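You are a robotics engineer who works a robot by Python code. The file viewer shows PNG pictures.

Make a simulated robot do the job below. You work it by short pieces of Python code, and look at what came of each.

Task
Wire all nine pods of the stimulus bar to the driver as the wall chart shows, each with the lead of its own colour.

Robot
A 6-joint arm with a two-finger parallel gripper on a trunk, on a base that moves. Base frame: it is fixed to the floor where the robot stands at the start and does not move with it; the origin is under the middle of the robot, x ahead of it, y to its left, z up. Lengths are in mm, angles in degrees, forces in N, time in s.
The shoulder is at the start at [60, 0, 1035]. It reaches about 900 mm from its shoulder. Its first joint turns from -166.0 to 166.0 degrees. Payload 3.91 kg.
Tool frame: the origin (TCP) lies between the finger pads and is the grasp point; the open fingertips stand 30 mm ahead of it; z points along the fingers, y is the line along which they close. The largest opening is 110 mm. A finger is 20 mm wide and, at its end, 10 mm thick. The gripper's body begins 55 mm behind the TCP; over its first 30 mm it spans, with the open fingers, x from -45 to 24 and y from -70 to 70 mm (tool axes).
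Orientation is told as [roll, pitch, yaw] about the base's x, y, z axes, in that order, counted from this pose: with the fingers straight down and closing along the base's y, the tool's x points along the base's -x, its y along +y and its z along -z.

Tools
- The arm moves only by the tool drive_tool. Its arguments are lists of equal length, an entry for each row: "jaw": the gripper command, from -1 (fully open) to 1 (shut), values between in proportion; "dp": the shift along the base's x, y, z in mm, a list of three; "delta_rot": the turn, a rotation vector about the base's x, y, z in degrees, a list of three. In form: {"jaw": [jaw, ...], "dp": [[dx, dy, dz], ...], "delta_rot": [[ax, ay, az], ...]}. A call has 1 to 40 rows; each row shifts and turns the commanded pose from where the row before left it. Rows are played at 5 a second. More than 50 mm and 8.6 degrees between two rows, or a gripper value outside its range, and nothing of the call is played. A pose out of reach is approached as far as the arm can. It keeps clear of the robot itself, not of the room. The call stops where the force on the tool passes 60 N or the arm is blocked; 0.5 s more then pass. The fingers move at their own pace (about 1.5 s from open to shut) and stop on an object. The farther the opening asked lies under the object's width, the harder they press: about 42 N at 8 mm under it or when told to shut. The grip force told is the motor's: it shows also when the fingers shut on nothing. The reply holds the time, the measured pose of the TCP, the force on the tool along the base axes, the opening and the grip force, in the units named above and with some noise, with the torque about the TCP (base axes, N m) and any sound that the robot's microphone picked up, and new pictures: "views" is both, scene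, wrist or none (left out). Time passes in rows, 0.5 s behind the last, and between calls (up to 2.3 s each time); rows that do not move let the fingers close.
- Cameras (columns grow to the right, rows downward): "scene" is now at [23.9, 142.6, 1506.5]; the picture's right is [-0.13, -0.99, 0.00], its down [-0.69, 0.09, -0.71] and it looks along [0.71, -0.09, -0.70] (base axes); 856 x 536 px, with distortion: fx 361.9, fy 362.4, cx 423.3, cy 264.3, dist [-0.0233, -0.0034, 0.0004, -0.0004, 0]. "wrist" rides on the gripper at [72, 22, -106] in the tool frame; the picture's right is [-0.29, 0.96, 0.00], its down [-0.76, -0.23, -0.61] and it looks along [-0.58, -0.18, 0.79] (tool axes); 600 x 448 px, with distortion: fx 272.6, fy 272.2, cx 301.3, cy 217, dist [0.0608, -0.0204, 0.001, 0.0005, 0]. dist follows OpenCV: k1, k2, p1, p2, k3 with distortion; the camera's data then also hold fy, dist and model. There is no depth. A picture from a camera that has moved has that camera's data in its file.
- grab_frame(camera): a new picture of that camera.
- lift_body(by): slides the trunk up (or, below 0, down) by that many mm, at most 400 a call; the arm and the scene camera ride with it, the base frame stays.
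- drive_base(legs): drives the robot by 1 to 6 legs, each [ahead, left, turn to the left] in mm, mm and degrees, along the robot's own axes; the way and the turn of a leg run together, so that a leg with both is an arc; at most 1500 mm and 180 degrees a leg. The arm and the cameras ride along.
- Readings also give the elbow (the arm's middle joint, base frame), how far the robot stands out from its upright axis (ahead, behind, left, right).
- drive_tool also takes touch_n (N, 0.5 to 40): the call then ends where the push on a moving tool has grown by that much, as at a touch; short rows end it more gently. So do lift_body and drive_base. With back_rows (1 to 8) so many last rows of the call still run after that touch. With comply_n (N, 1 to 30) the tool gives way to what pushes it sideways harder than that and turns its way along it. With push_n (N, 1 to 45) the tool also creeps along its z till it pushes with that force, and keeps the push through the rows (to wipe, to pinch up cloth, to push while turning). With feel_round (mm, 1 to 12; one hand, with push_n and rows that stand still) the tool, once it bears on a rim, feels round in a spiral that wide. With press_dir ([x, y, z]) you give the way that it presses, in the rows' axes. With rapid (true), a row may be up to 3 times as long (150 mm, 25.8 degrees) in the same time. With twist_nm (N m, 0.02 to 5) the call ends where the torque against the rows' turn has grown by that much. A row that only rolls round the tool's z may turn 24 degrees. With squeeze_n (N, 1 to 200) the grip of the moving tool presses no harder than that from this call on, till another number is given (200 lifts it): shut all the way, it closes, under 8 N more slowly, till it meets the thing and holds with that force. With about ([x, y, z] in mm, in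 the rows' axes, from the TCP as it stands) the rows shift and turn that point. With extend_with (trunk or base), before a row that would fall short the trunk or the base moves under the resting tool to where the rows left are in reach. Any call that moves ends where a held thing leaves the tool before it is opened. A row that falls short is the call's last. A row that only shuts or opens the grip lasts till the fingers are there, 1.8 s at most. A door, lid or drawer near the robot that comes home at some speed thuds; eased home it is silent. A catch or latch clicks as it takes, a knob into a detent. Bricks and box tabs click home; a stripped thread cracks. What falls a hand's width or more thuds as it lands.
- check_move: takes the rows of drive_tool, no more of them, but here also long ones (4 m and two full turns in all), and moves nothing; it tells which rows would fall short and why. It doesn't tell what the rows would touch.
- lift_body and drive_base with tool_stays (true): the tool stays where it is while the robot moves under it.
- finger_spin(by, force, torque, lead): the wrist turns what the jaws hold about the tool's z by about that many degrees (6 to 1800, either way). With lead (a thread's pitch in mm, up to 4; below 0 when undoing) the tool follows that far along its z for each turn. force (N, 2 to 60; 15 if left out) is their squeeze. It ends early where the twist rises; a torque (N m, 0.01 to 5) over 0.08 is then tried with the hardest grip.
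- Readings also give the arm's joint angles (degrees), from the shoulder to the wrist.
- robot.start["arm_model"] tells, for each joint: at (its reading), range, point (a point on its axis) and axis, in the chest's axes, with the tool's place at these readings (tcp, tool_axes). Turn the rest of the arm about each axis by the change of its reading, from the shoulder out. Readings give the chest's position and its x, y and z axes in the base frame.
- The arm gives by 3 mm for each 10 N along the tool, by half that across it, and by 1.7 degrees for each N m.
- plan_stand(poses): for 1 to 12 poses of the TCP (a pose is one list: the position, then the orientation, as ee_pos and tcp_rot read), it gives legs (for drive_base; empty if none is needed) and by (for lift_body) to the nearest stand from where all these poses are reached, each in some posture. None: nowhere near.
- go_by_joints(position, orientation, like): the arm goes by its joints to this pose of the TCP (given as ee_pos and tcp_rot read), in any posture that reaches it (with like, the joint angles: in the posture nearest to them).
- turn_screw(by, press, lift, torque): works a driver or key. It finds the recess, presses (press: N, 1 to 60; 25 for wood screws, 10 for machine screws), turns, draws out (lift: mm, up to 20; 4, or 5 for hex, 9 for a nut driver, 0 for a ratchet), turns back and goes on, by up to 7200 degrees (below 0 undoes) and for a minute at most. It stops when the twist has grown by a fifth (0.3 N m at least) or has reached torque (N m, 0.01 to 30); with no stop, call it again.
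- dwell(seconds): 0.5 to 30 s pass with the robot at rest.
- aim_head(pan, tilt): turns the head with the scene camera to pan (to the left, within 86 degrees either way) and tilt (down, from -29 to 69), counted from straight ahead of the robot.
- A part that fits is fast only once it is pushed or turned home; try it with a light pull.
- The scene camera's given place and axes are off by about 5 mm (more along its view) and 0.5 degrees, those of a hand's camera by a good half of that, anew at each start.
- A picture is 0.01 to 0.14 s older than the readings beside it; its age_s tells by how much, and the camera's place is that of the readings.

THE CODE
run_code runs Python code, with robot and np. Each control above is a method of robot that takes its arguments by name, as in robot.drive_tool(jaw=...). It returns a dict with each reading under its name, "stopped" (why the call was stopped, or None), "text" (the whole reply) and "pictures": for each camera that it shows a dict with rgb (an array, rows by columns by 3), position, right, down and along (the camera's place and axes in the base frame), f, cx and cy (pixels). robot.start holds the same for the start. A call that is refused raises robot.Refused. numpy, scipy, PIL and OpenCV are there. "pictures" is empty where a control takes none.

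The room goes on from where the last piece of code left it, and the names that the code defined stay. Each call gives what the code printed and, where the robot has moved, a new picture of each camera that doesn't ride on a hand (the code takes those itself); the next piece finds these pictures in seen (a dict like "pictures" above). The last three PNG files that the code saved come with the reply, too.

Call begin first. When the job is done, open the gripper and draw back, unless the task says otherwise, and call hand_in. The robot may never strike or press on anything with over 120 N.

Request:
begin()

```text
The code runs in /workdir/runs/start0.
t: 0.0
ee_pos: [390.2, 84.2, 1131.5]
tcp_rot: [0.1, -0.1, 0.0]
force: [0.7, 0.6, -0.2]
ft_torque: [0.01, 0.0, -0.01]
opening: 110.1
gripper_force: 0.2
joint angles: [-14.2, 5.9, 0.0, 89.9, 0.0, 84.2, 14.2]
elbow: [68.8, 3.6, 1399.0]
trunk travel left (down, up): [-475.0, 115.0]
robot x, y, heading: [-1.3, -2.7, -0.2]
stands out: [436.0, 296.0, 296.0, 296.0]
chest position: [-0.4, 0.0, 1034.7]
chest axes: [[1.0, 0.0, -0.0002], [0.0, 1.0, -0.0006], [0.0002, 0.0006, 1.0]]
head pan, tilt: [-7.6, 44.4]
at 0 s; pictures: scene
```

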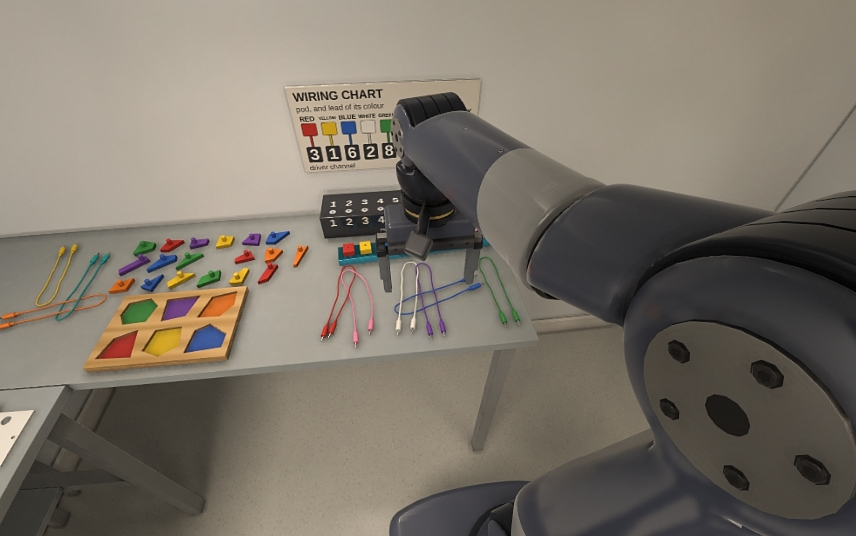

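```python
import pprint
for k,v in robot.start.items():
    if k!='pictures': print(k, v if k!='text' else '')
print(robot.start['pictures'].keys())
from PIL import Image
r=robot.grab_frame(camera='wrist')
print(r.keys())
p=r['pictures']['wrist']
print({k:v for k,v in p.items() if k!='rgb'})
Image.fromarray(p['rgb']).save('w.png')
s=robot.start['pictures']['scene']
print({k:v for k,v in s.items() if k!='rgb'})
Image.fromarray(s['rgb']).crop((260,60,560,360)).resize((1200,1200),Image.LANCZOS).save('s.png')
```

```text
stopped None
text 
t 0.0
ee_pos [390.2, 84.2, 1131.5]
tcp_rot [0.1, -0.1, 0.0]
force [0.7, 0.6, -0.2]
ft_torque [0.01, 0.0, -0.01]
opening 110.1
gripper_force 0.2
joint angles [-14.2, 5.9, 0.0, 89.9, 0.0, 84.2, 14.2]
elbow [68.8, 3.6, 1399.0]
trunk travel left (down, up) [-475.0, 115.0]
robot x, y, heading [-1.3, -2.7, -0.2]
stands out [436.0, 296.0, 296.0, 296.0]
chest position [-0.4, 0.0, 1034.7]
chest axes [[1.0, 0.0, -0.0002], [0.0, 1.0, -0.0006], [0.0002, 0.0006, 1.0]]
head pan, tilt [-7.6, 44.4]
arm_model {'at': [-14.2, 5.94, 0.0, 89.86, 0.0, 84.2, 14.2], 'range': [[-164.0, 164.0], [-84.0, 118.0], [0.0, 0.0], [2.0, 152.0], [-164.0, 164.0], [-115.0, 115.0], [-172.0, 172.0]], 'point': [[59.8, -0.5, -165.5], [59.7, -0.6, 0.2], [70.7, 2.1, 108.8], [67.3, 1.1, 365.3], [168.0, 26.6, 324.7], [388.4, 82.4, 301.7], [388.4, 82.4, 231.7]], 'axis': [[0.0002, 0.0006, -1.0], [-0.2453, 0.9695, 0.0005], [0.0, 0.0, 0.0], [-0.2453, 0.9695, 0.0005], [0.9645, 0.2441, -0.1007], [-0.2453, 0.9695, 0.0005], [0.0003, 0.0006, -1.0]], 'slides': [False, False, False, False, False, False, False], 'tcp': [388.5, 82.5, 96.7], 'tool_axes': [[-1.0, 0.0, -0.0003], [0.0, 1.0, 0.0006], [0.0003, 0.0006, -1.0]]}
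dict_keys(['scene', 'wrist'])
dict_keys(['stopped', 'text', 'taken', 'pictures'])
{'position': array([ 316.5,  106.9, 1237.8]), 'right': array([0.2903, 0.957 , 0.    ]), 'down': array([ 0.7601, -0.2306,  0.6074]), 'along': array([ 0.5812, -0.1763, -0.7944]), 'f': 272.6, 'cx': 301.3, 'cy': 217.0, 'fy': 272.2, 'dist': array([ 0.0608, -0.0204,  0.001 ,  0.0005,  0.    ]), 'model': 'radial', 'age_s': 0.111}
{'position': array([  23.9,  142.6, 1506.5]), 'right': array([-1.316e-01, -9.913e-01,  6.000e-04]), 'down': array([-0.6938,  0.0917, -0.7143]), 'along': array([ 0.7081, -0.0944, -0.6998]), 'f': 361.9, 'cx': 423.3, 'cy': 264.3, 'fy': 362.4, 'dist': array([-0.0233, -0.0034,  0.0004, -0.0004,  0.    ]), 'model': 'radial', 'age_s': 0.115}
at 0 s; pictures: w.png, s.png
```

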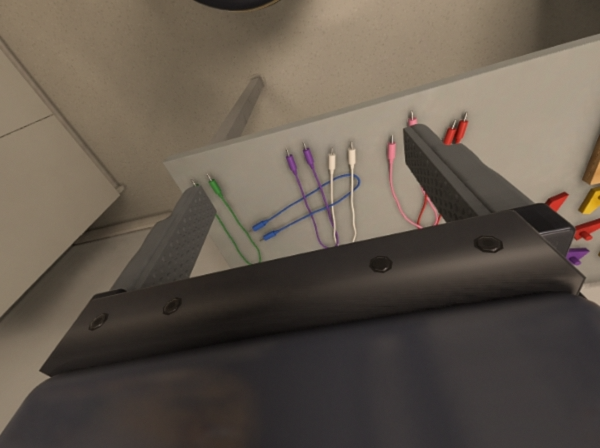

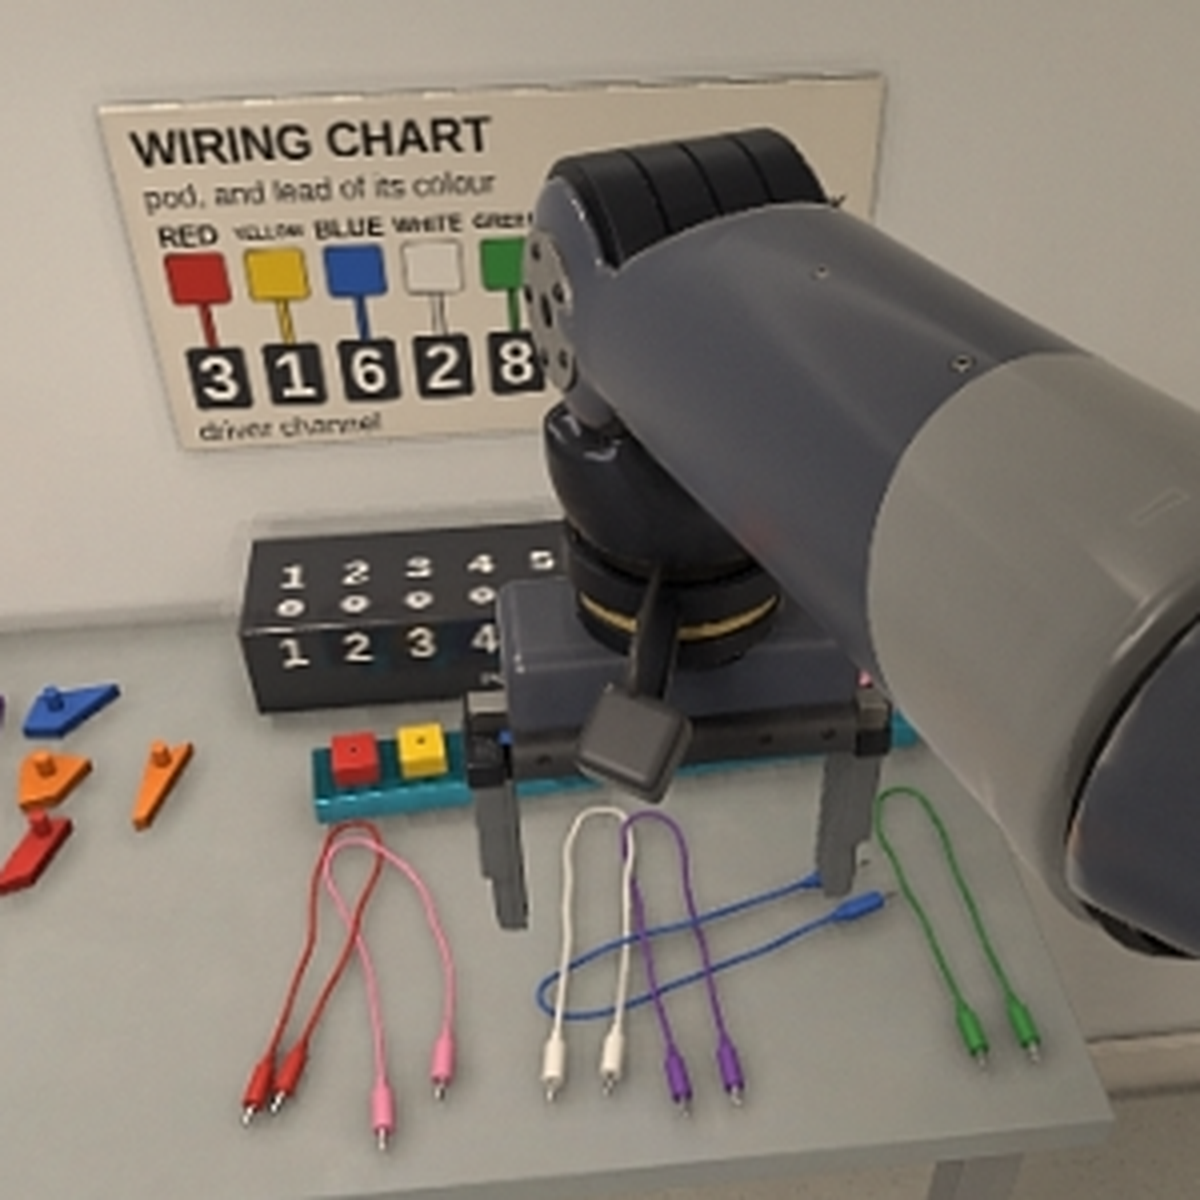

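```python
lib = r'''
import numpy as np, cv2
from PIL import Image, ImageDraw
from scipy.spatial.transform import Rotation as Rot
R0=np.diag([-1.,1.,-1.])
def rpy2R(rpy): return Rot.from_euler('xyz',rpy,degrees=True).as_matrix()@R0
def R2rpy(R): return Rot.from_matrix(R@R0.T).as_euler('xyz',degrees=True)
def Kof(p): return np.array([[p['f'],0,p['cx']],[0,p['fy'],p['cy']],[0,0,1.]])
def camR(p): return np.stack([p['right'],p['down'],p['along']],1)
def ray(p,uv):
    n=cv2.undistortPointsIter(np.array([[uv]],float),Kof(p),np.array(p['dist'],float),None,None,(3,50,1e-9))[0,0]
    d=camR(p)@np.array([n[0],n[1],1.]); return np.array(p['position'],float), d/np.linalg.norm(d)
def onz(p,uv,z):
    o,d=ray(p,uv); return o+d*(z-o[2])/d[2]
def proj(p,X):
    X=np.atleast_2d(np.array(X,float)); c=(X-p['position'])@camR(p)
    uv,_=cv2.projectPoints(c,np.zeros(3),np.zeros(3),Kof(p),np.array(p['dist'],float))
    uv=uv[:,0]; return uv[0] if len(uv)==1 else uv
def tri(obs):
    A=np.zeros((3,3));b=np.zeros(3)
    for p,uv in obs:
        o,d=ray(p,uv);M=np.eye(3)-np.outer(d,d);A+=M;b+=M@o
    X=np.linalg.solve(A,b)
    return X,[np.round(proj(p,X)-uv,1) for p,uv in obs]
def crop(p,box,s,name,grid=0,pts=None):
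    im=Image.fromarray(p['rgb'] if isinstance(p,dict) else p).crop(box); im=im.resize((int(im.width*s),int(im.height*s)),Image.BICUBIC)
    d=ImageDraw.Draw(im)
    if grid:
        for x in range((box[0]//grid+1)*grid,box[2],grid):
            X=(x-box[0]+.5)*s; d.line([(X,0),(X,8)],fill=(255,255,0)); d.text((X+2,8),str(x),fill=(255,255,0))
        for y in range((box[1]//grid+1)*grid,box[3],grid):
            Y=(y-box[1]+.5)*s; d.line([(0,Y),(8,Y)],fill=(255,255,0)); d.text((10,Y-4),str(y),fill=(255,255,0))
    if pts is not None:
        for u,v in np.atleast_2d(pts):
            X=(u-box[0]+.5)*s;Y=(v-box[1]+.5)*s
            d.line([(X-5,Y),(X+5,Y)],fill=(0,255,255));d.line([(X,Y-5),(X,Y+5)],fill=(0,255,255))
    if name: im.save(name)
    return im
'''
open('lib.py','w').write(lib); exec(lib)
np.set_printoptions(precision=2,suppress=True,linewidth=160)
s0=robot.start['pictures']['scene']; w0=p
print(tri([(s0,(260+551/4,60+1095/4)),(w0,(352,141))]))
print(tri([(s0,(260+686/4,60+1110/4)),(w0,(306,144))]))
print(tri([(s0,(260+1112/4,60+1118/4)),(w0,(165,162))]))
r=robot.check_move(jaw=[-1],dp=[[-100,-400,100]],delta_rot=[[0,0,0]]);print(r['text'])
```

```text
(array([497.74, 135.77, 827.12]), [array([0.6, 0.1]), array([0.9, 0. ])])
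(array([484.49,  63.1 , 818.17]), [array([-0.3,  0. ]), array([-0.4,  0.1])])
(array([ 451.96, -177.29,  808.37]), [array([-0.5,  0.6]), array([-0.6,  0.8])])
every row is in reach
at 0 s; pictures: scene
```

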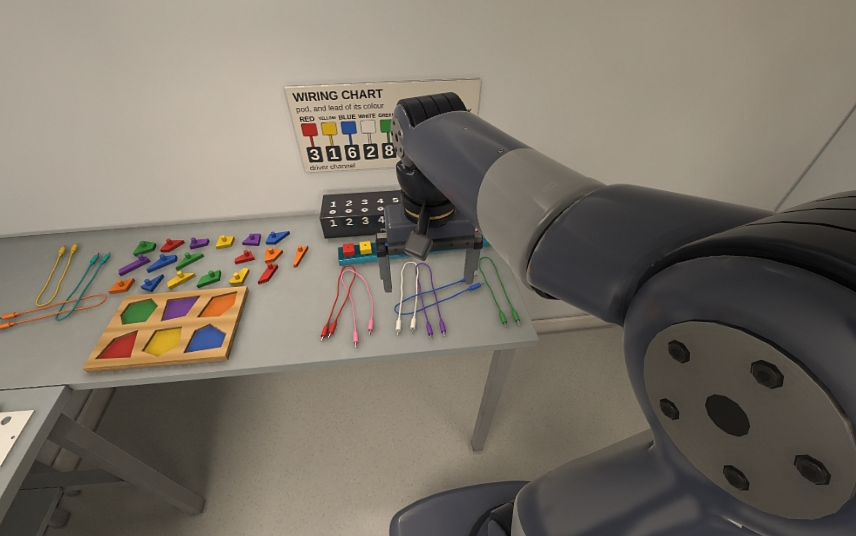

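```python
lib2 = r'''
class S: pass
st=S(); st.r=robot.start; st.jaw=-1.
def upd(r):
    if 'ee_pos' in r: st.r=r
    return r
def pos(): return np.array(st.r['ee_pos'],float)
def ori(): return rpy2R(st.r['tcp_rot'])
def jw(op): return float(np.clip(1-2*op/110.,-1,1))
def show(r=None):
    r=r or st.r
    print('t',r['t'],'pos',r['ee_pos'],'rot',r['tcp_rot'],'F',r['force'],'T',r['ft_torque'],'op',r['opening'],'gf',r['gripper_force'],'stop',r['stopped'],'q',r['joint angles'], [l for l in r['text'].split('\n') if 'sound' in l or 'heard' in l or 'short' in l])
def rows(P=None,R=None,step=40,astep=7,n=None,P0=None,Rs=None):
    P0=pos() if P0 is None else P0; Rs=ori() if Rs is None else Rs
    dp=np.zeros(3) if P is None else np.array(P,float)-P0
    rv=np.zeros(3) if R is None else Rot.from_matrix(R@Rs.T).as_rotvec(degrees=True)
    n=n or int(max(1,np.ceil(np.linalg.norm(dp)/step),np.ceil(np.linalg.norm(rv)/astep)))
    return [list(map(float,dp/n))]*n,[list(map(float,rv/n))]*n
def drive(dps,drs=None,jaw=None,**kw):
    if jaw is not None: st.jaw=jaw
    drs=drs or [[0,0,0]]*len(dps)
    for i in range(0,len(dps),40):
        r=upd(robot.drive_tool(jaw=[st.jaw]*len(dps[i:i+40]),dp=[list(map(float,d)) for d in dps[i:i+40]],delta_rot=[list(map(float,d)) for d in drs[i:i+40]],**kw))
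        if r['stopped']: print('STOPPED',r['stopped']); break
    return r
def move(P=None,R=None,jaw=None,step=40,astep=7,n=None,hold=0,**kw):
    dps,drs=rows(P,R,step,astep,n)
    return drive(dps+[[0,0,0]]*hold,drs+[[0,0,0]]*hold,jaw,**kw)
def check(P=None,R=None,step=40,astep=7):
    dps,drs=rows(P,R,step,astep)
    if len(dps)>40: dps,drs=rows(P,R,n=40)
    return robot.check_move(jaw=[st.jaw]*len(dps),dp=dps,delta_rot=drs)['text']
def grab(c='wrist'):
    p=robot.grab_frame(camera=c)['pictures'][c]; p['tcp']=pos(); p['R']=ori(); return p
def save(p,name,s=1):
    im=Image.fromarray(p['rgb']); im.resize((int(im.width*s),int(im.height*s)),Image.BICUBIC).save(name)
'''
open('lib2.py','w').write(lib2); exec(lib2)
r=move([250,-330,1150]); show(); print(r['text'])
s1=grab('scene')
crop(s1,(270,60,560,360),4,'s.png',grid=20)
```

```text
t 2.7 pos [247.8, -331.5, 1149.4] rot [0.2, -0.2, 0.0] F [0.5, -1.0, 0.5] T [-0.01, 0.0, 0.02] op 110.1 gf 0.0 stop None q [60.4, 12.0, 0.0, 80.1, 0.1, 87.9, -60.5] []
t: 2.7
ee_pos: [247.8, -331.5, 1149.4]
tcp_rot: [0.2, -0.2, 0.0]
force: [0.5, -1.0, 0.5]
ft_torque: [-0.01, 0.0, 0.02]
opening: 110.1
gripper_force: 0.0
joint angles: [60.4, 12.0, 0.0, 80.1, 0.1, 87.9, -60.5]
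elbow: [81.7, -40.6, 1398.0]
joints allow a turn about the tool's z of: [230.0, -110.0]
trunk travel left (down, up): [-475.0, 115.0]
robot x, y, heading: [-1.3, -2.7, -0.2]
stands out: [301.0, 296.0, 296.0, 401.0]
chest position: [0.1, -1.4, 1035.8]
chest axes: [[1.0, 0.0001, 0.0], [-0.0001, 1.0, 0.0001], [0.0, -0.0001, 1.0]]
head pan, tilt: [-7.6, 44.4]
at 3 s; pictures: scene, s.png
```

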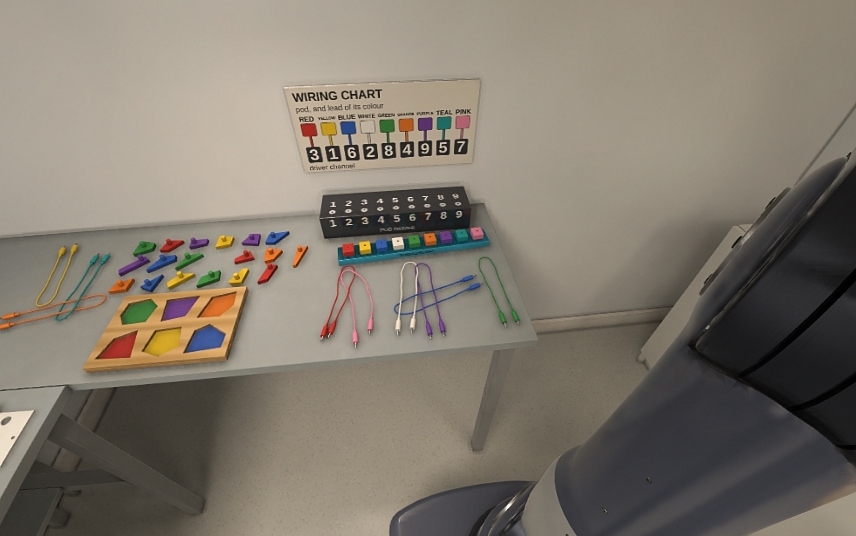

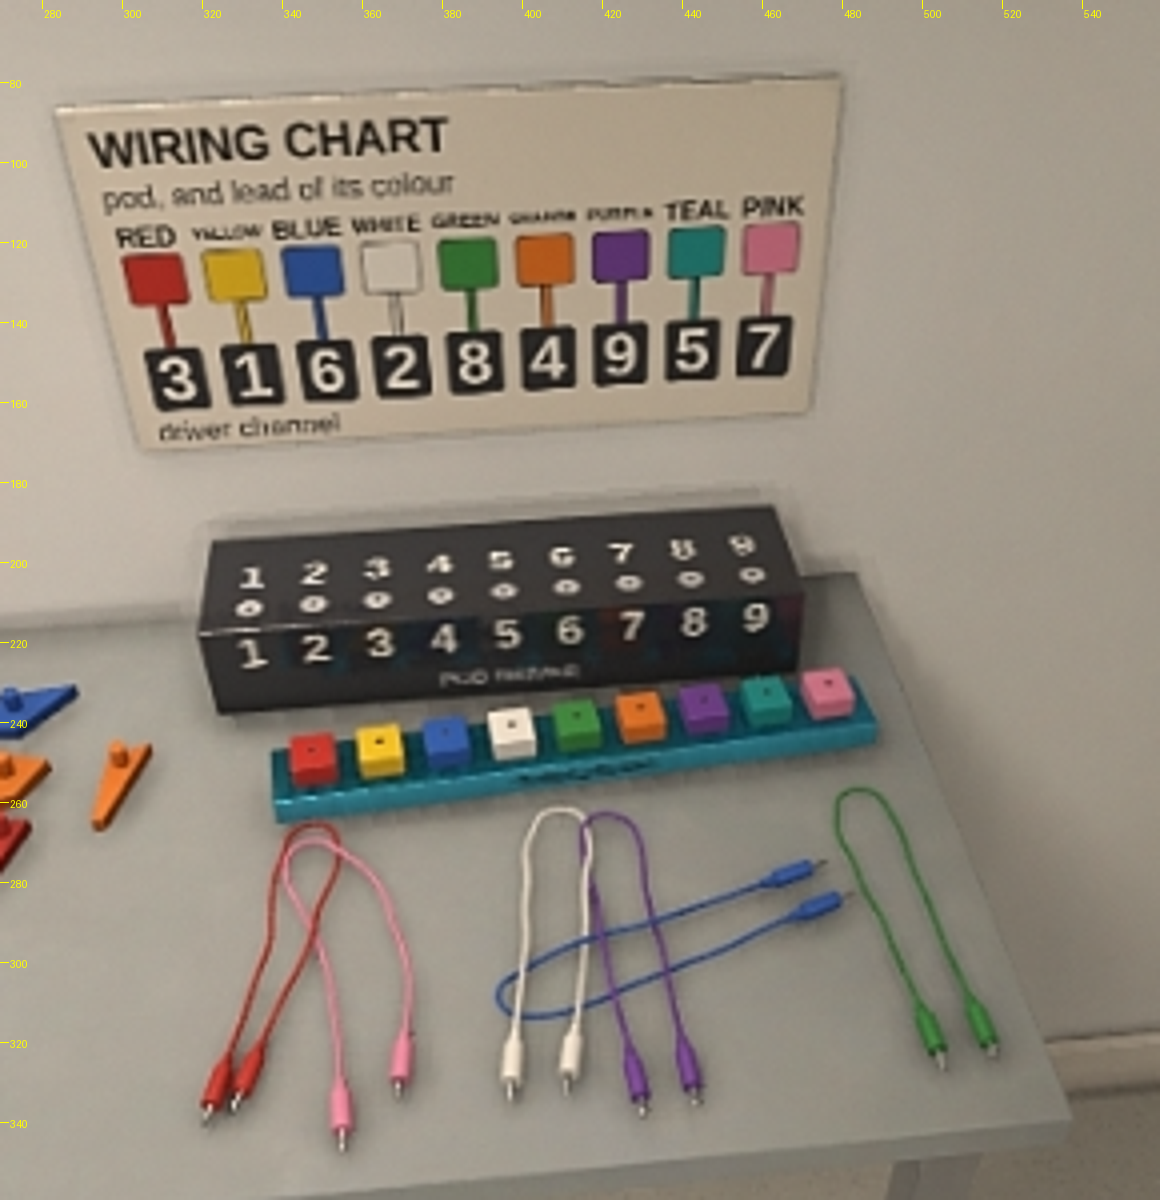

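```python
def c1(x,y): return (270+x/4-.5,60+y/4-.5)
for n,uv,z in [('red pod',c1(311,750),850),('pink pod',c1(828,683),850),('d1',c1(248,608),875),('d9',c1(752,575),875),('drv bl',c1(218,712),812),('drv br',c1(797,668),812),('bar fl',c1(278,823),812),('bar fr',c1(877,742),812),('corner',c1(1072,1118),812),('corner back',c1(857,573),812),('green a',c1(940,1062),817),('green b',c1(993,1052),817),('green loop',c1(860,790),814),('edge',(200,378),812)]:
    print(n,onz(s1,uv,z))
r=upd(robot.aim_head(pan=35,tilt=45)); s2=r['pictures']['scene']
crop(s2,(250,100,650,400),3,'s.png',grid=20)
```

```text
red pod [782.3  250.31 850.  ]
pink pod [ 806.39 -116.29  850.  ]
d1 [917.79 294.96 875.  ]
d9 [909.84 -80.01 875.  ]
drv bl [878.25 326.03 812.  ]
drv br [ 872.59 -111.87  812.  ]
bar fl [753.37 277.72 812.  ]
bar fr [ 780.93 -150.56  812.  ]
corner [ 452.36 -177.08  812.  ]
corner back [ 989.75 -189.31  812.  ]
green a [ 496.69 -111.93  817.  ]
green b [ 499.45 -144.86  817.  ]
green loop [ 730.98 -124.75  814.  ]
edge [451.24 556.96 812.  ]
at 4 s; pictures: scene, s.png
```

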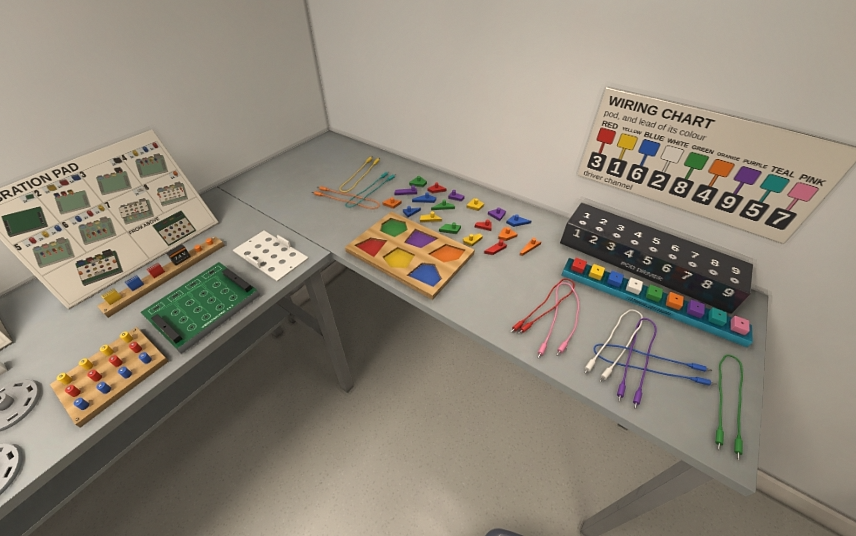

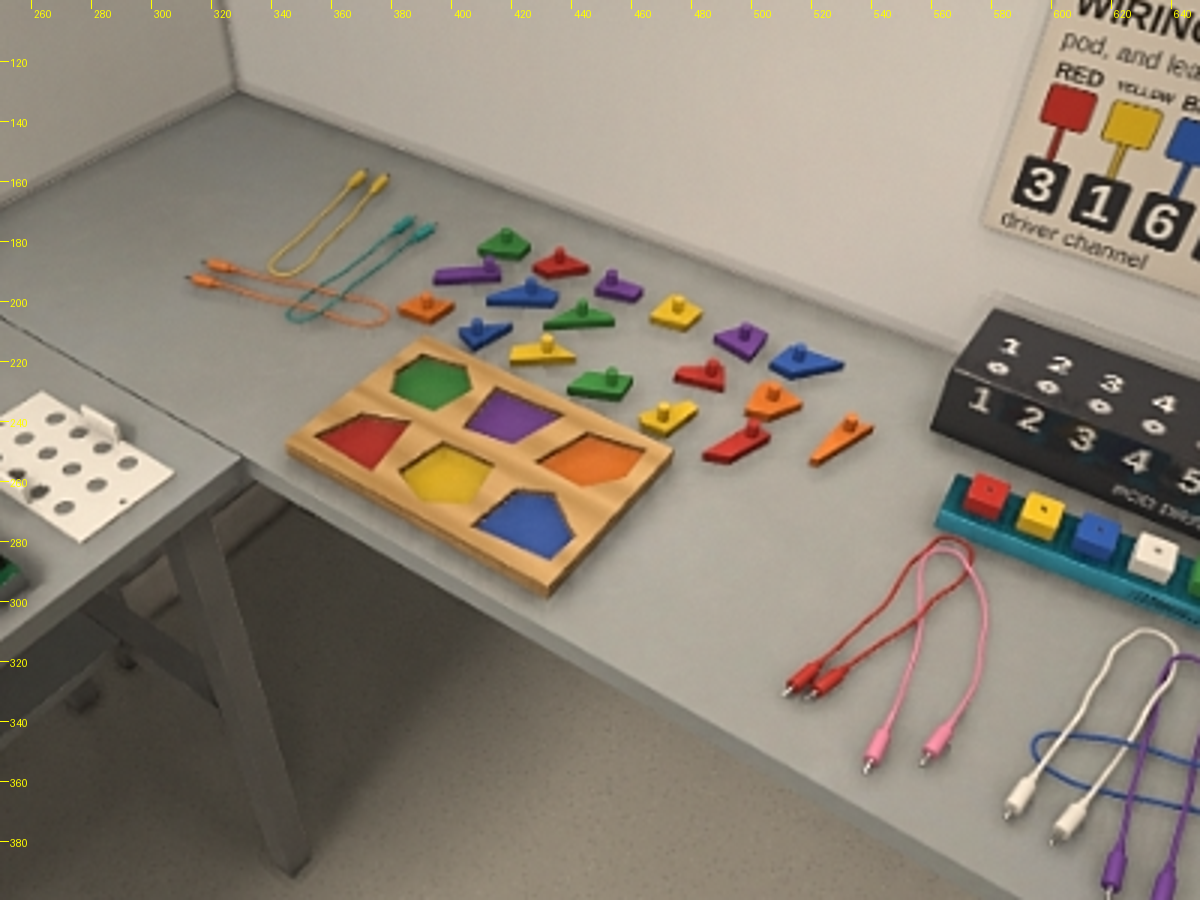

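```python
def c2(x,y): return (250+x/3-.5,100+y/3-.5)
for n,uv,z in [('y1',c2(357,178),817),('y2',c2(380,182),817),('yloop',c2(280,273),814),('t1',c2(405,222),817),('t2',c2(425,230),817),('tloop',c2(292,318),814),('o1',c2(218,265),817),('o2',c2(202,281),817),('oloop',c2(387,315),814),('tab2 corner',c2(240,458),812),('tab2 edge',(0,505),812),('room corner',c2(238,92),812),('board',c2(288,445),820),('board',c2(548,590),820),('board',c2(672,453),820),('board',c2(423,338),820)]:
    print(n,onz(s2,uv,z))
def Rtool(zdir,xhint):
    z=np.array(zdir,float);z/=np.linalg.norm(z); x=np.array(xhint,float);x-=z*(x@z);x/=np.linalg.norm(x); return np.stack([x,np.cross(z,x),z],1)
Rs=rpy2R([0,0,90])
print(check([330,100,1230],Rs))
```

```text
y1 [ 918.22 1089.22  817.  ]
y2 [ 927.1  1058.65  817.  ]
yloop [ 709.3 1022.8  814. ]
t1 [871.01 972.15 817.  ]
t2 [870.63 941.25 817.  ]
tloop [653.89 951.72 814.  ]
o1 [ 677.78 1088.95  817.  ]
o2 [ 644.9  1080.13  817.  ]
oloop [716.47 871.14 814.  ]
tab2 corner [465.78 840.42 812.  ]
tab2 edge [-302.81  855.5   812.  ]
room corner [1015.71 1401.87  812.  ]
board [498.95 808.91 820.  ]
board [492.05 511.15 820.  ]
board [694.85 508.73 820.  ]
board [700.52 808.3  820.  ]
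every row is in reach
at 4 s; pictures: scene
```

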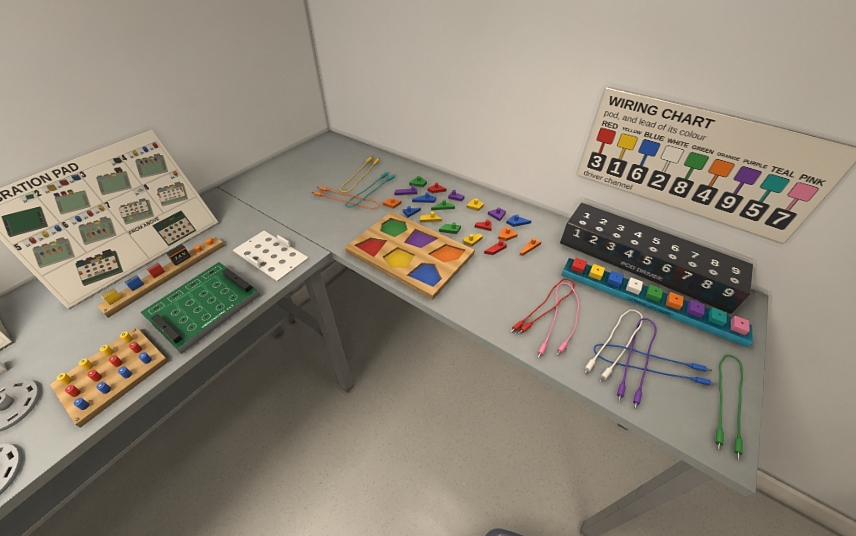

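```python
r=upd(robot.aim_head(pan=0,tilt=35))
Rs=Rtool([0,0.8,-0.6],[-1,0,0])
print(check([330,160,1250],Rs))
move([330,160,1250],Rs,jaw=jw(10),hold=3); show()
a=grab('scene'); w=grab('wrist'); save(w,'w.png',2)
u=proj(a,pos()); print(u)
crop(a,(int(u[0])-80,int(u[1])-130,int(u[0])+200,int(u[1])+110),4,'s.png',grid=20,pts=proj(a,[pos(),pos()+30*ori()[:,2]]))
```

```text
every row is in reach
t 9.1 pos [329.7, 161.0, 1251.5] rot [53.0, 0.2, -0.1] F [0.7, 0.2, -0.5] T [0.0, -0.01, 0.0] op 9.5 gf 0.1 stop None q [0.7, -5.8, 0.0, 93.9, 53.1, 91.8, 1.4] []
[416.   309.43]
at 9 s; pictures: scene, w.png, s.png
```

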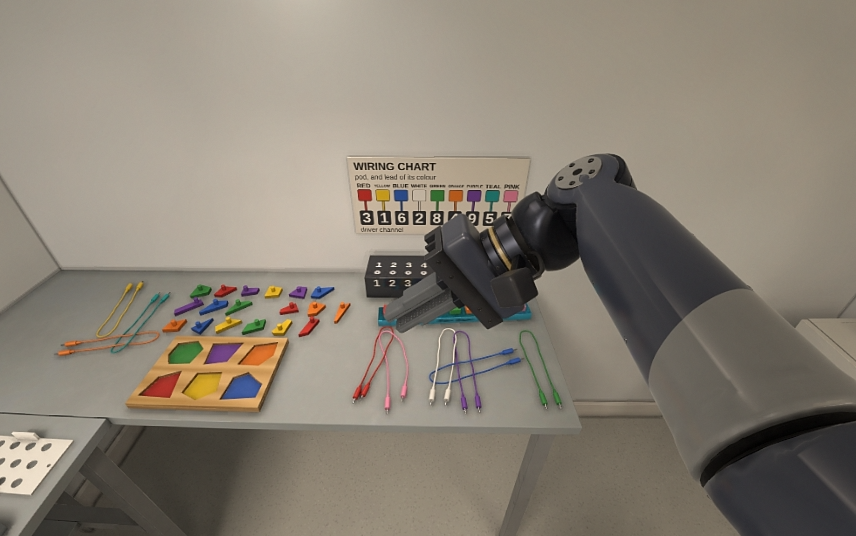

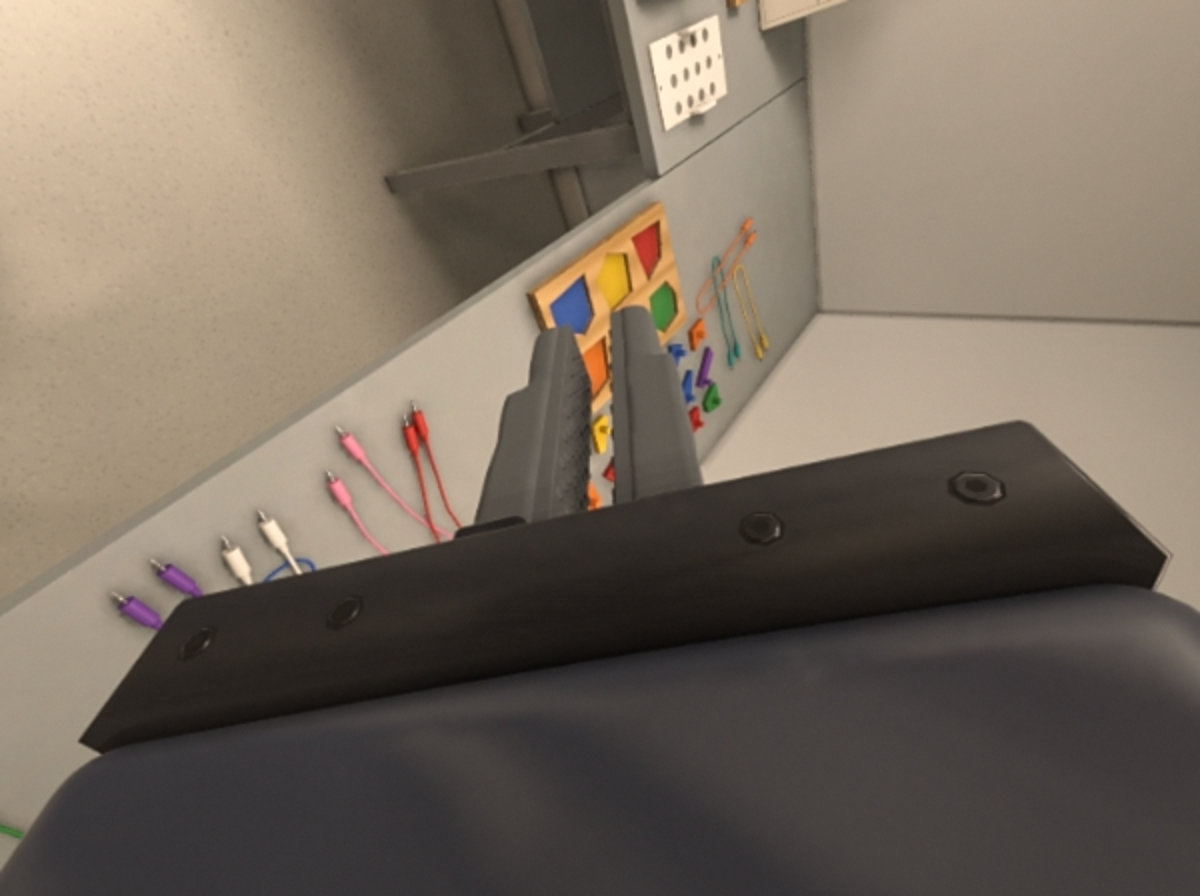

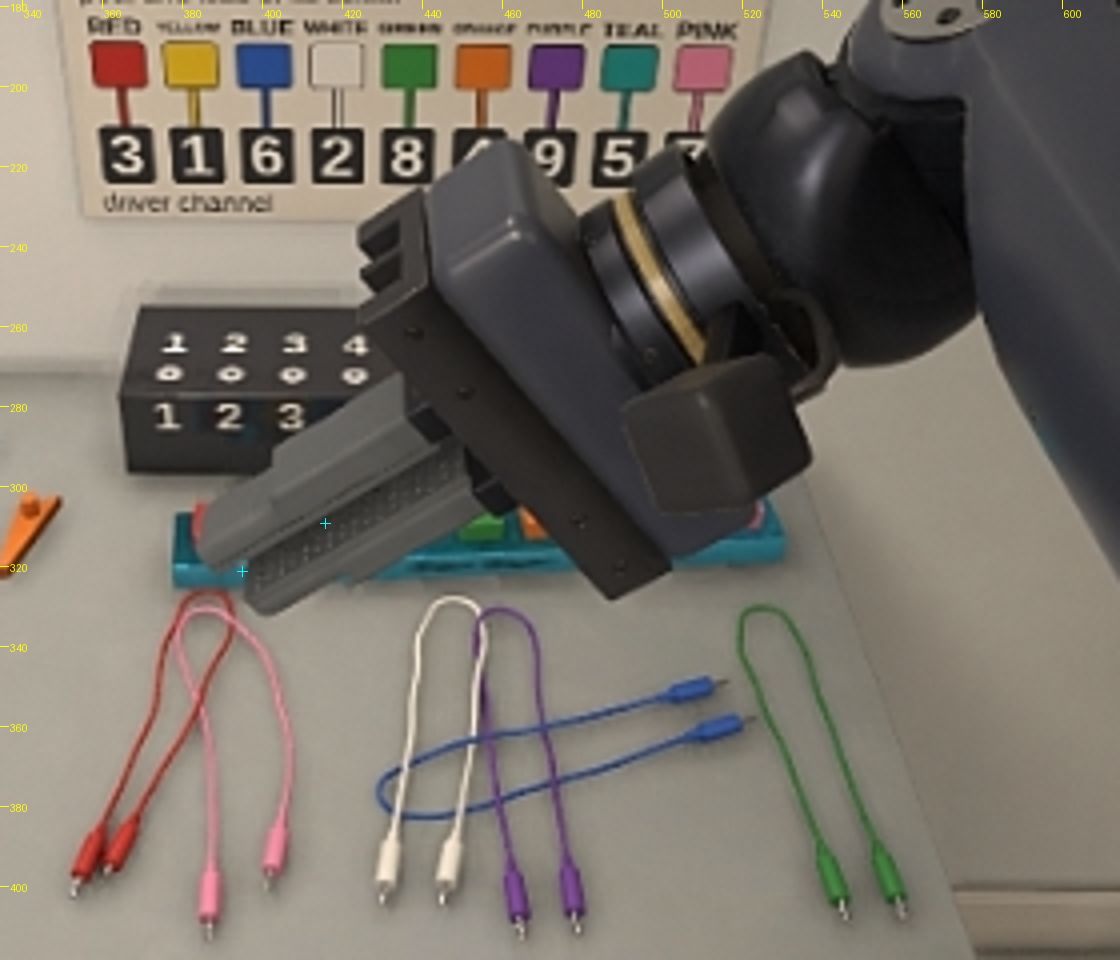

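```python
move([400,60,1130],rpy2R([0,0,0]),jaw=-1); show()
r=upd(robot.drive_base(legs=[[100,60,0]])); print(r['text'])
```

```text
t 11.2 pos [401.0, 61.5, 1129.6] rot [-0.2, -0.1, 0.1] F [0.1, -0.8, 0.4] T [0.04, 0.04, 0.03] op 110.0 gf 0.0 stop None q [-10.1, 7.1, 0.0, 88.8, -0.2, 84.0, 10.2] []
t: 12.4
ee_pos: [499.2, 121.3, 1130.1]
tcp_rot: [-0.1, -0.2, 0.1]
force: [0.1, 0.0, -0.1]
ft_torque: [-0.05, -0.01, 0.02]
opening: 110.0
gripper_force: 0.1
joint angles: [-10.1, 7.0, 0.0, 88.9, -0.1, 84.0, 10.1]
elbow: [172.2, 61.3, 1398.9]
trunk travel left (down, up): [-475.0, 115.0]
robot x, y, heading: [98.4, 61.2, -0.1]
stands out: [445.0, 296.0, 296.0, 296.0]
chest position: [97.8, 60.2, 1033.9]
chest axes: [[1.0, 0.0, 0.0004], [0.0, 1.0, -0.0003], [-0.0004, 0.0003, 1.0]]
head pan, tilt: [-0.1, 35.0]
at 12 s; pictures: scene
```

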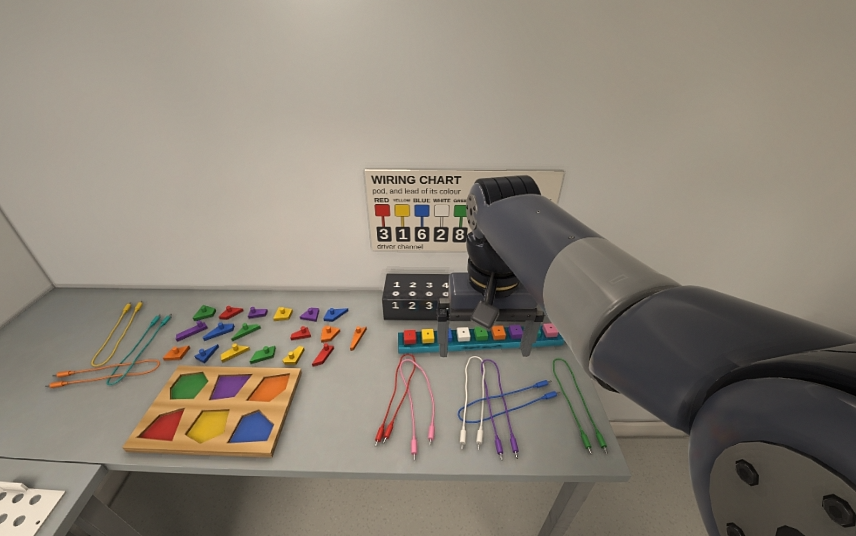

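```python
r=upd(robot.aim_head(pan=-5,tilt=50))
views=[]
print(check([820,100,1010],rpy2R([0,-15,0])))
move([820,100,1010],rpy2R([0,-15,0]),hold=3); show()
w=grab(); views.append(w); save(w,'w.png',2)
```

```text
every row is in reach
t 16.9 pos [821.8, 99.3, 1010.5] rot [0.0, -15.0, -0.1] F [0.5, 0.0, 0.1] T [0.01, -0.01, 0.02] op 110.0 gf 0.1 stop None q [-3.6, 54.3, 0.0, 41.2, -1.0, 69.5, 3.9] []
at 17 s; pictures: scene, w.png
```

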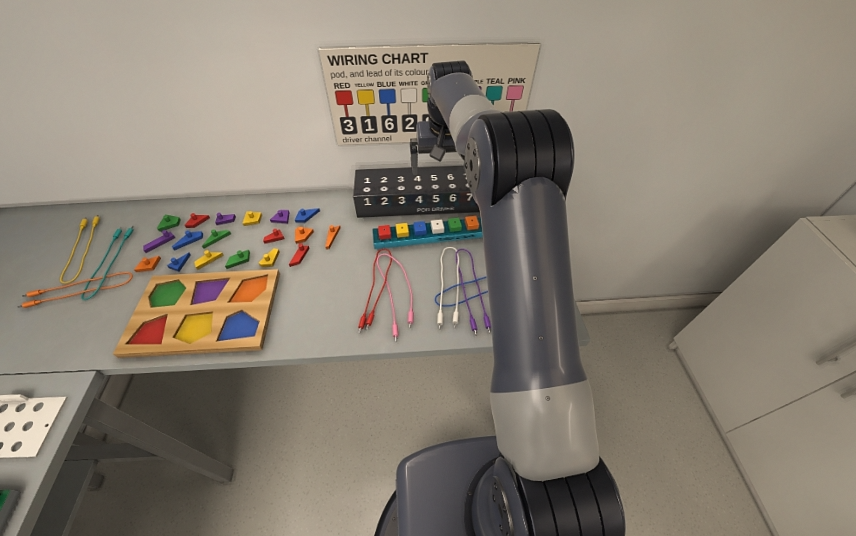

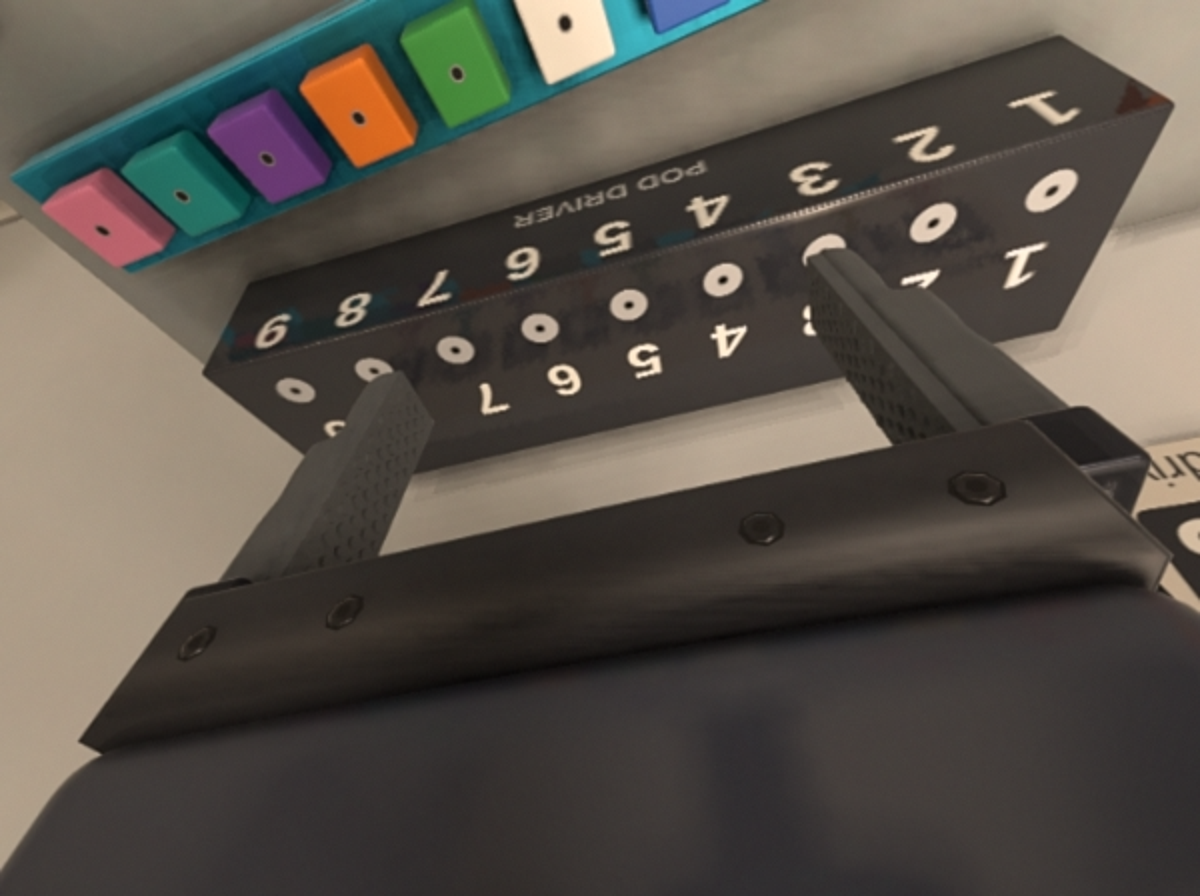

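```python
poses=[([790,200,1000],[0,-5,0]),([790,0,1000],[0,-5,0]),([780,-20,990],[0,-10,35]),([800,30,1000],[0,-5,75]),([800,200,1000],[0,-5,-35]),([810,170,1000],[0,-5,-80]),([760,100,960],[0,-25,0]),([720,100,1060],[0,-10,0])]
for P,rp in poses:
    R=rpy2R(rp); t=check(P,R)
    if 'every row' not in t: print(P,rp,t); continue
    move(P,R,hold=3); w=grab(); views.append(w); print(pos(),st.r['tcp_rot'])
def sheet(ps,name,cols=3,s=1,pts=None):
    ims=[crop(p,(0,0,600,300),s,None,pts=None if pts is None else pts[i]) for i,p in enumerate(ps)]
    W,H=ims[0].size; out=Image.new('RGB',(W*cols,H*((len(ims)+cols-1)//cols)))
    for i,im in enumerate(ims): out.paste(im,(W*(i%cols),H*(i//cols)))
    out.save(name)
sheet(views,'v.png')
print(tri([(views[0],(1051/2,190/2)),(s1,c1(248,608))]),tri([(views[0],(294/2,390/2)),(s1,c1(752,575))]),tri([(views[0],(102/2,231/2)),(s1,c1(828,683))]),tri([(views[0],(565/2,22/2)),(s1,c1(512,724))]))
```

```text
[ 789.   198.9 1001.2] [0.0, -5.2, -0.2]
[790.7   0.2 998.9] [0.2, -4.7, -0.1]
[779.6 -19.3 989.3] [-0.1, -10.1, 35.2]
[ 800.1   30.5 1000.9] [0.0, -5.1, 75.0]
[799.7 200.  999. ] [-0.2, -5.0, -34.6]
[ 810.4  171.6 1000.1] [0.0, -4.9, -80.2]
[759.5  96.8 960.3] [0.0, -25.1, 0.2]
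[ 719.2  101.8 1061.1] [0.0, -10.0, -0.2]
(array([907.72, 291.72, 878.36]), [array([3.5, 2.5]), array([0.8, 1. ])]) (array([884.86, -73.45, 891.78]), [array([-0.3,  0.9]), array([-0.1,  0.3])]) (array([ 802.93, -114.83,  852.19]), [array([-0.4,  0.7]), array([-0.1,  0.2])]) (array([790.26, 110.45, 850.96]), [array([ 2.3, -1. ]), array([ 0.6, -0.1])])
at 34 s; pictures: scene, v.png
```

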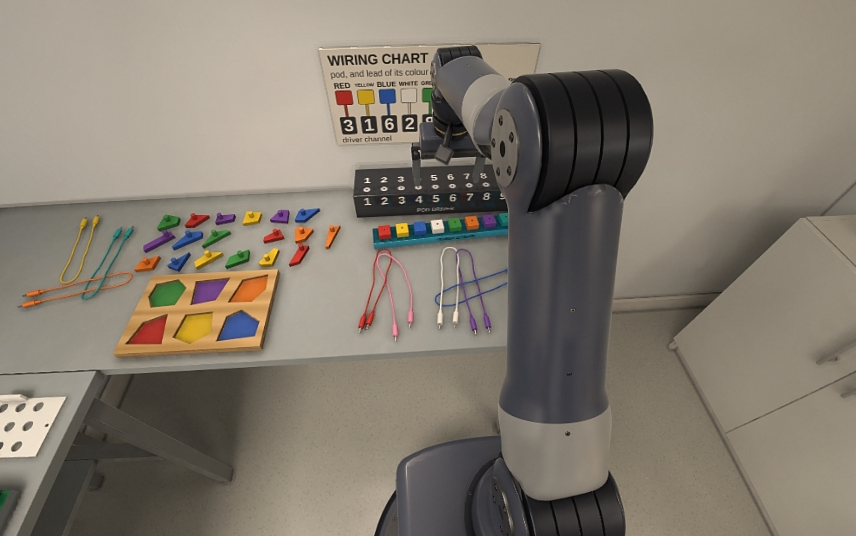

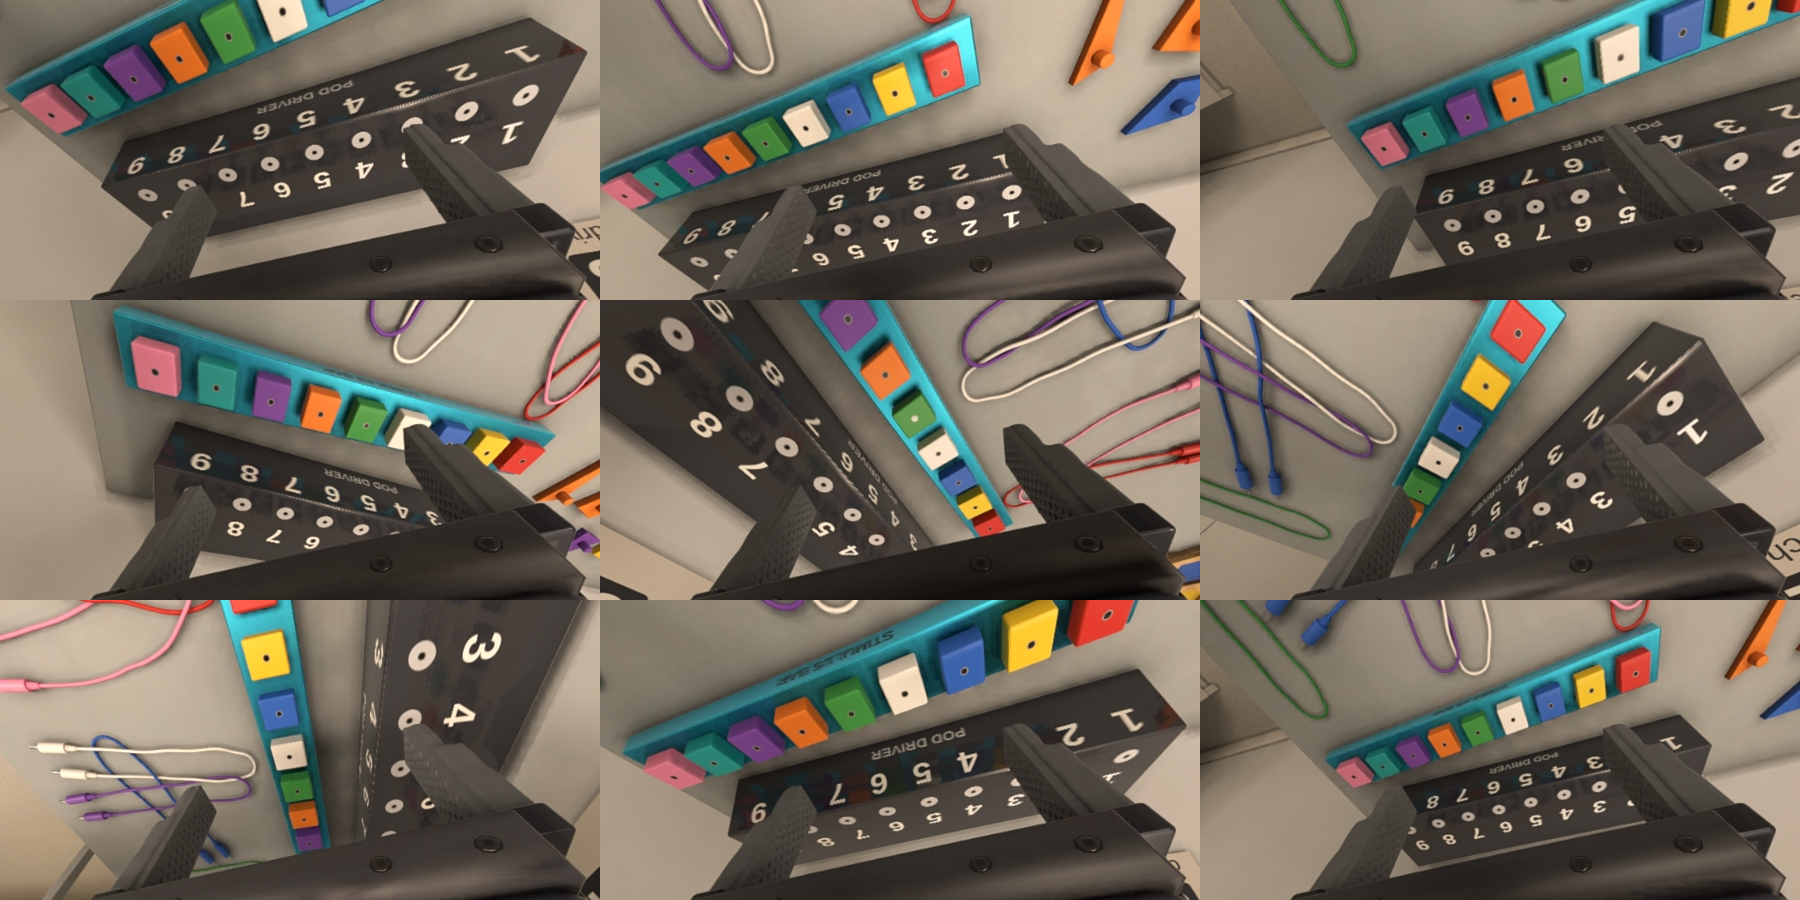

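```python
from scipy import ndimage as ndi
from scipy.optimize import least_squares
def sv(i,x,y): return (views[i],(x-600*(i%3),y-300*(i//3)))
P1=tri([sv(1,945,73),sv(5,1517,333),sv(7,1106,614),sv(8,1635,673)]);P9=tri([sv(0,51,115),sv(2,1385,148),sv(3,155,372),sv(7,675,770)])
D1=tri([sv(0,525,95),sv(1,1011,191),sv(5,1669,403),sv(7,1126,756)]);D9=tri([sv(0,147,195),sv(2,1452,225),sv(4,677,334)])
print(P1,P9,D1,D9,sep='\n')
pts0=np.array([P1[0]+(P9[0]-P1[0])*k/8 for k in range(9)]+[D1[0]+(D9[0]-D1[0])*k/8 for k in range(9)])
def hole(p,X,rad=5,uv=None):
    uv=proj(p,X) if uv is None else np.array(uv); dist=(X-p['position'])@p['along']
    if not(8<uv[0]<592 and 8<uv[1]<300): return None
    g=p['rgb'].astype(float).max(2)
    s=2.3*p['f']/dist
    dog=ndi.gaussian_filter(g,s*1.1)-ndi.gaussian_filter(g,s*0.55)
    u,v=int(round(uv[0])),int(round(uv[1]))
    sub=dog[v-rad:v+rad+1,u-rad:u+rad+1]; j,i=np.unravel_index(sub.argmax(),sub.shape)
    if sub.max()<8 or min(i,j)==0 or max(i,j)==2*rad: return None
    u+=i-rad;v+=j-rad
    dx=(dog[v,u-1]-dog[v,u+1])/(2*(dog[v,u-1]-2*dog[v,u]+dog[v,u+1]));dy=(dog[v-1,u]-dog[v+1,u])/(2*(dog[v-1,u]-2*dog[v,u]+dog[v+1,u]))
    return np.array([u+dx,v+dy])
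obs=[]
for i,p in enumerate(views):
    for k,X in enumerate(pts0):
        h=hole(p,X)
        if h is not None: obs.append((i,k,h))
print(len(obs))
sheet(views,'v.png',pts=[np.array([h for j,k,h in obs if j==i]) for i in range(9)])
for p in views:
    print((p['position']-p['tcp'])@p['R'], Rot.from_matrix(p['R'].T@camR(p)).as_rotvec(degrees=True))
```

```text
(array([784.62, 245.86, 840.26]), [array([ 0.9, -0.3]), array([-0.2,  1.4]), array([ 0.5, -0.3]), array([-0.3, -0.3])])
(array([ 807.13, -127.1 ,  834.45]), [array([ 2.5, -1.7]), array([-0.7, -0.3]), array([-1.4, -2.5]), array([1.2, 3.2])])
(array([902.07, 286.6 , 879.25]), [array([ 0.2, -1. ]), array([1.1, 0.8]), array([-1.1,  1.5]), array([ 0.1, -0.8])])
(array([895.29, -85.56, 877.86]), [array([0.5, 0.3]), array([-0.1,  0.5]), array([ 1., -1.])])
119
[  72.25   24.03 -106.84] [-25.79 -34.86 102.54]
[  74.49   23.81 -105.89] [-25.76 -34.79 102.41]
[  73.65   22.33 -106.52] [-25.8  -34.77 102.55]
[  72.91   23.23 -106.48] [-25.87 -34.85 102.44]
[  71.33   23.46 -106.46] [-25.69 -34.75 102.56]
[  73.6    23.76 -105.3 ] [-25.74 -34.81 102.63]
[  73.37   22.32 -106.56] [-25.79 -34.81 102.46]
[  73.1    23.69 -108.01] [-25.66 -34.85 102.59]
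[  72.6    23.29 -105.31] [-25.79 -34.63 102.6 ]
at 34 s; pictures: v.png
```

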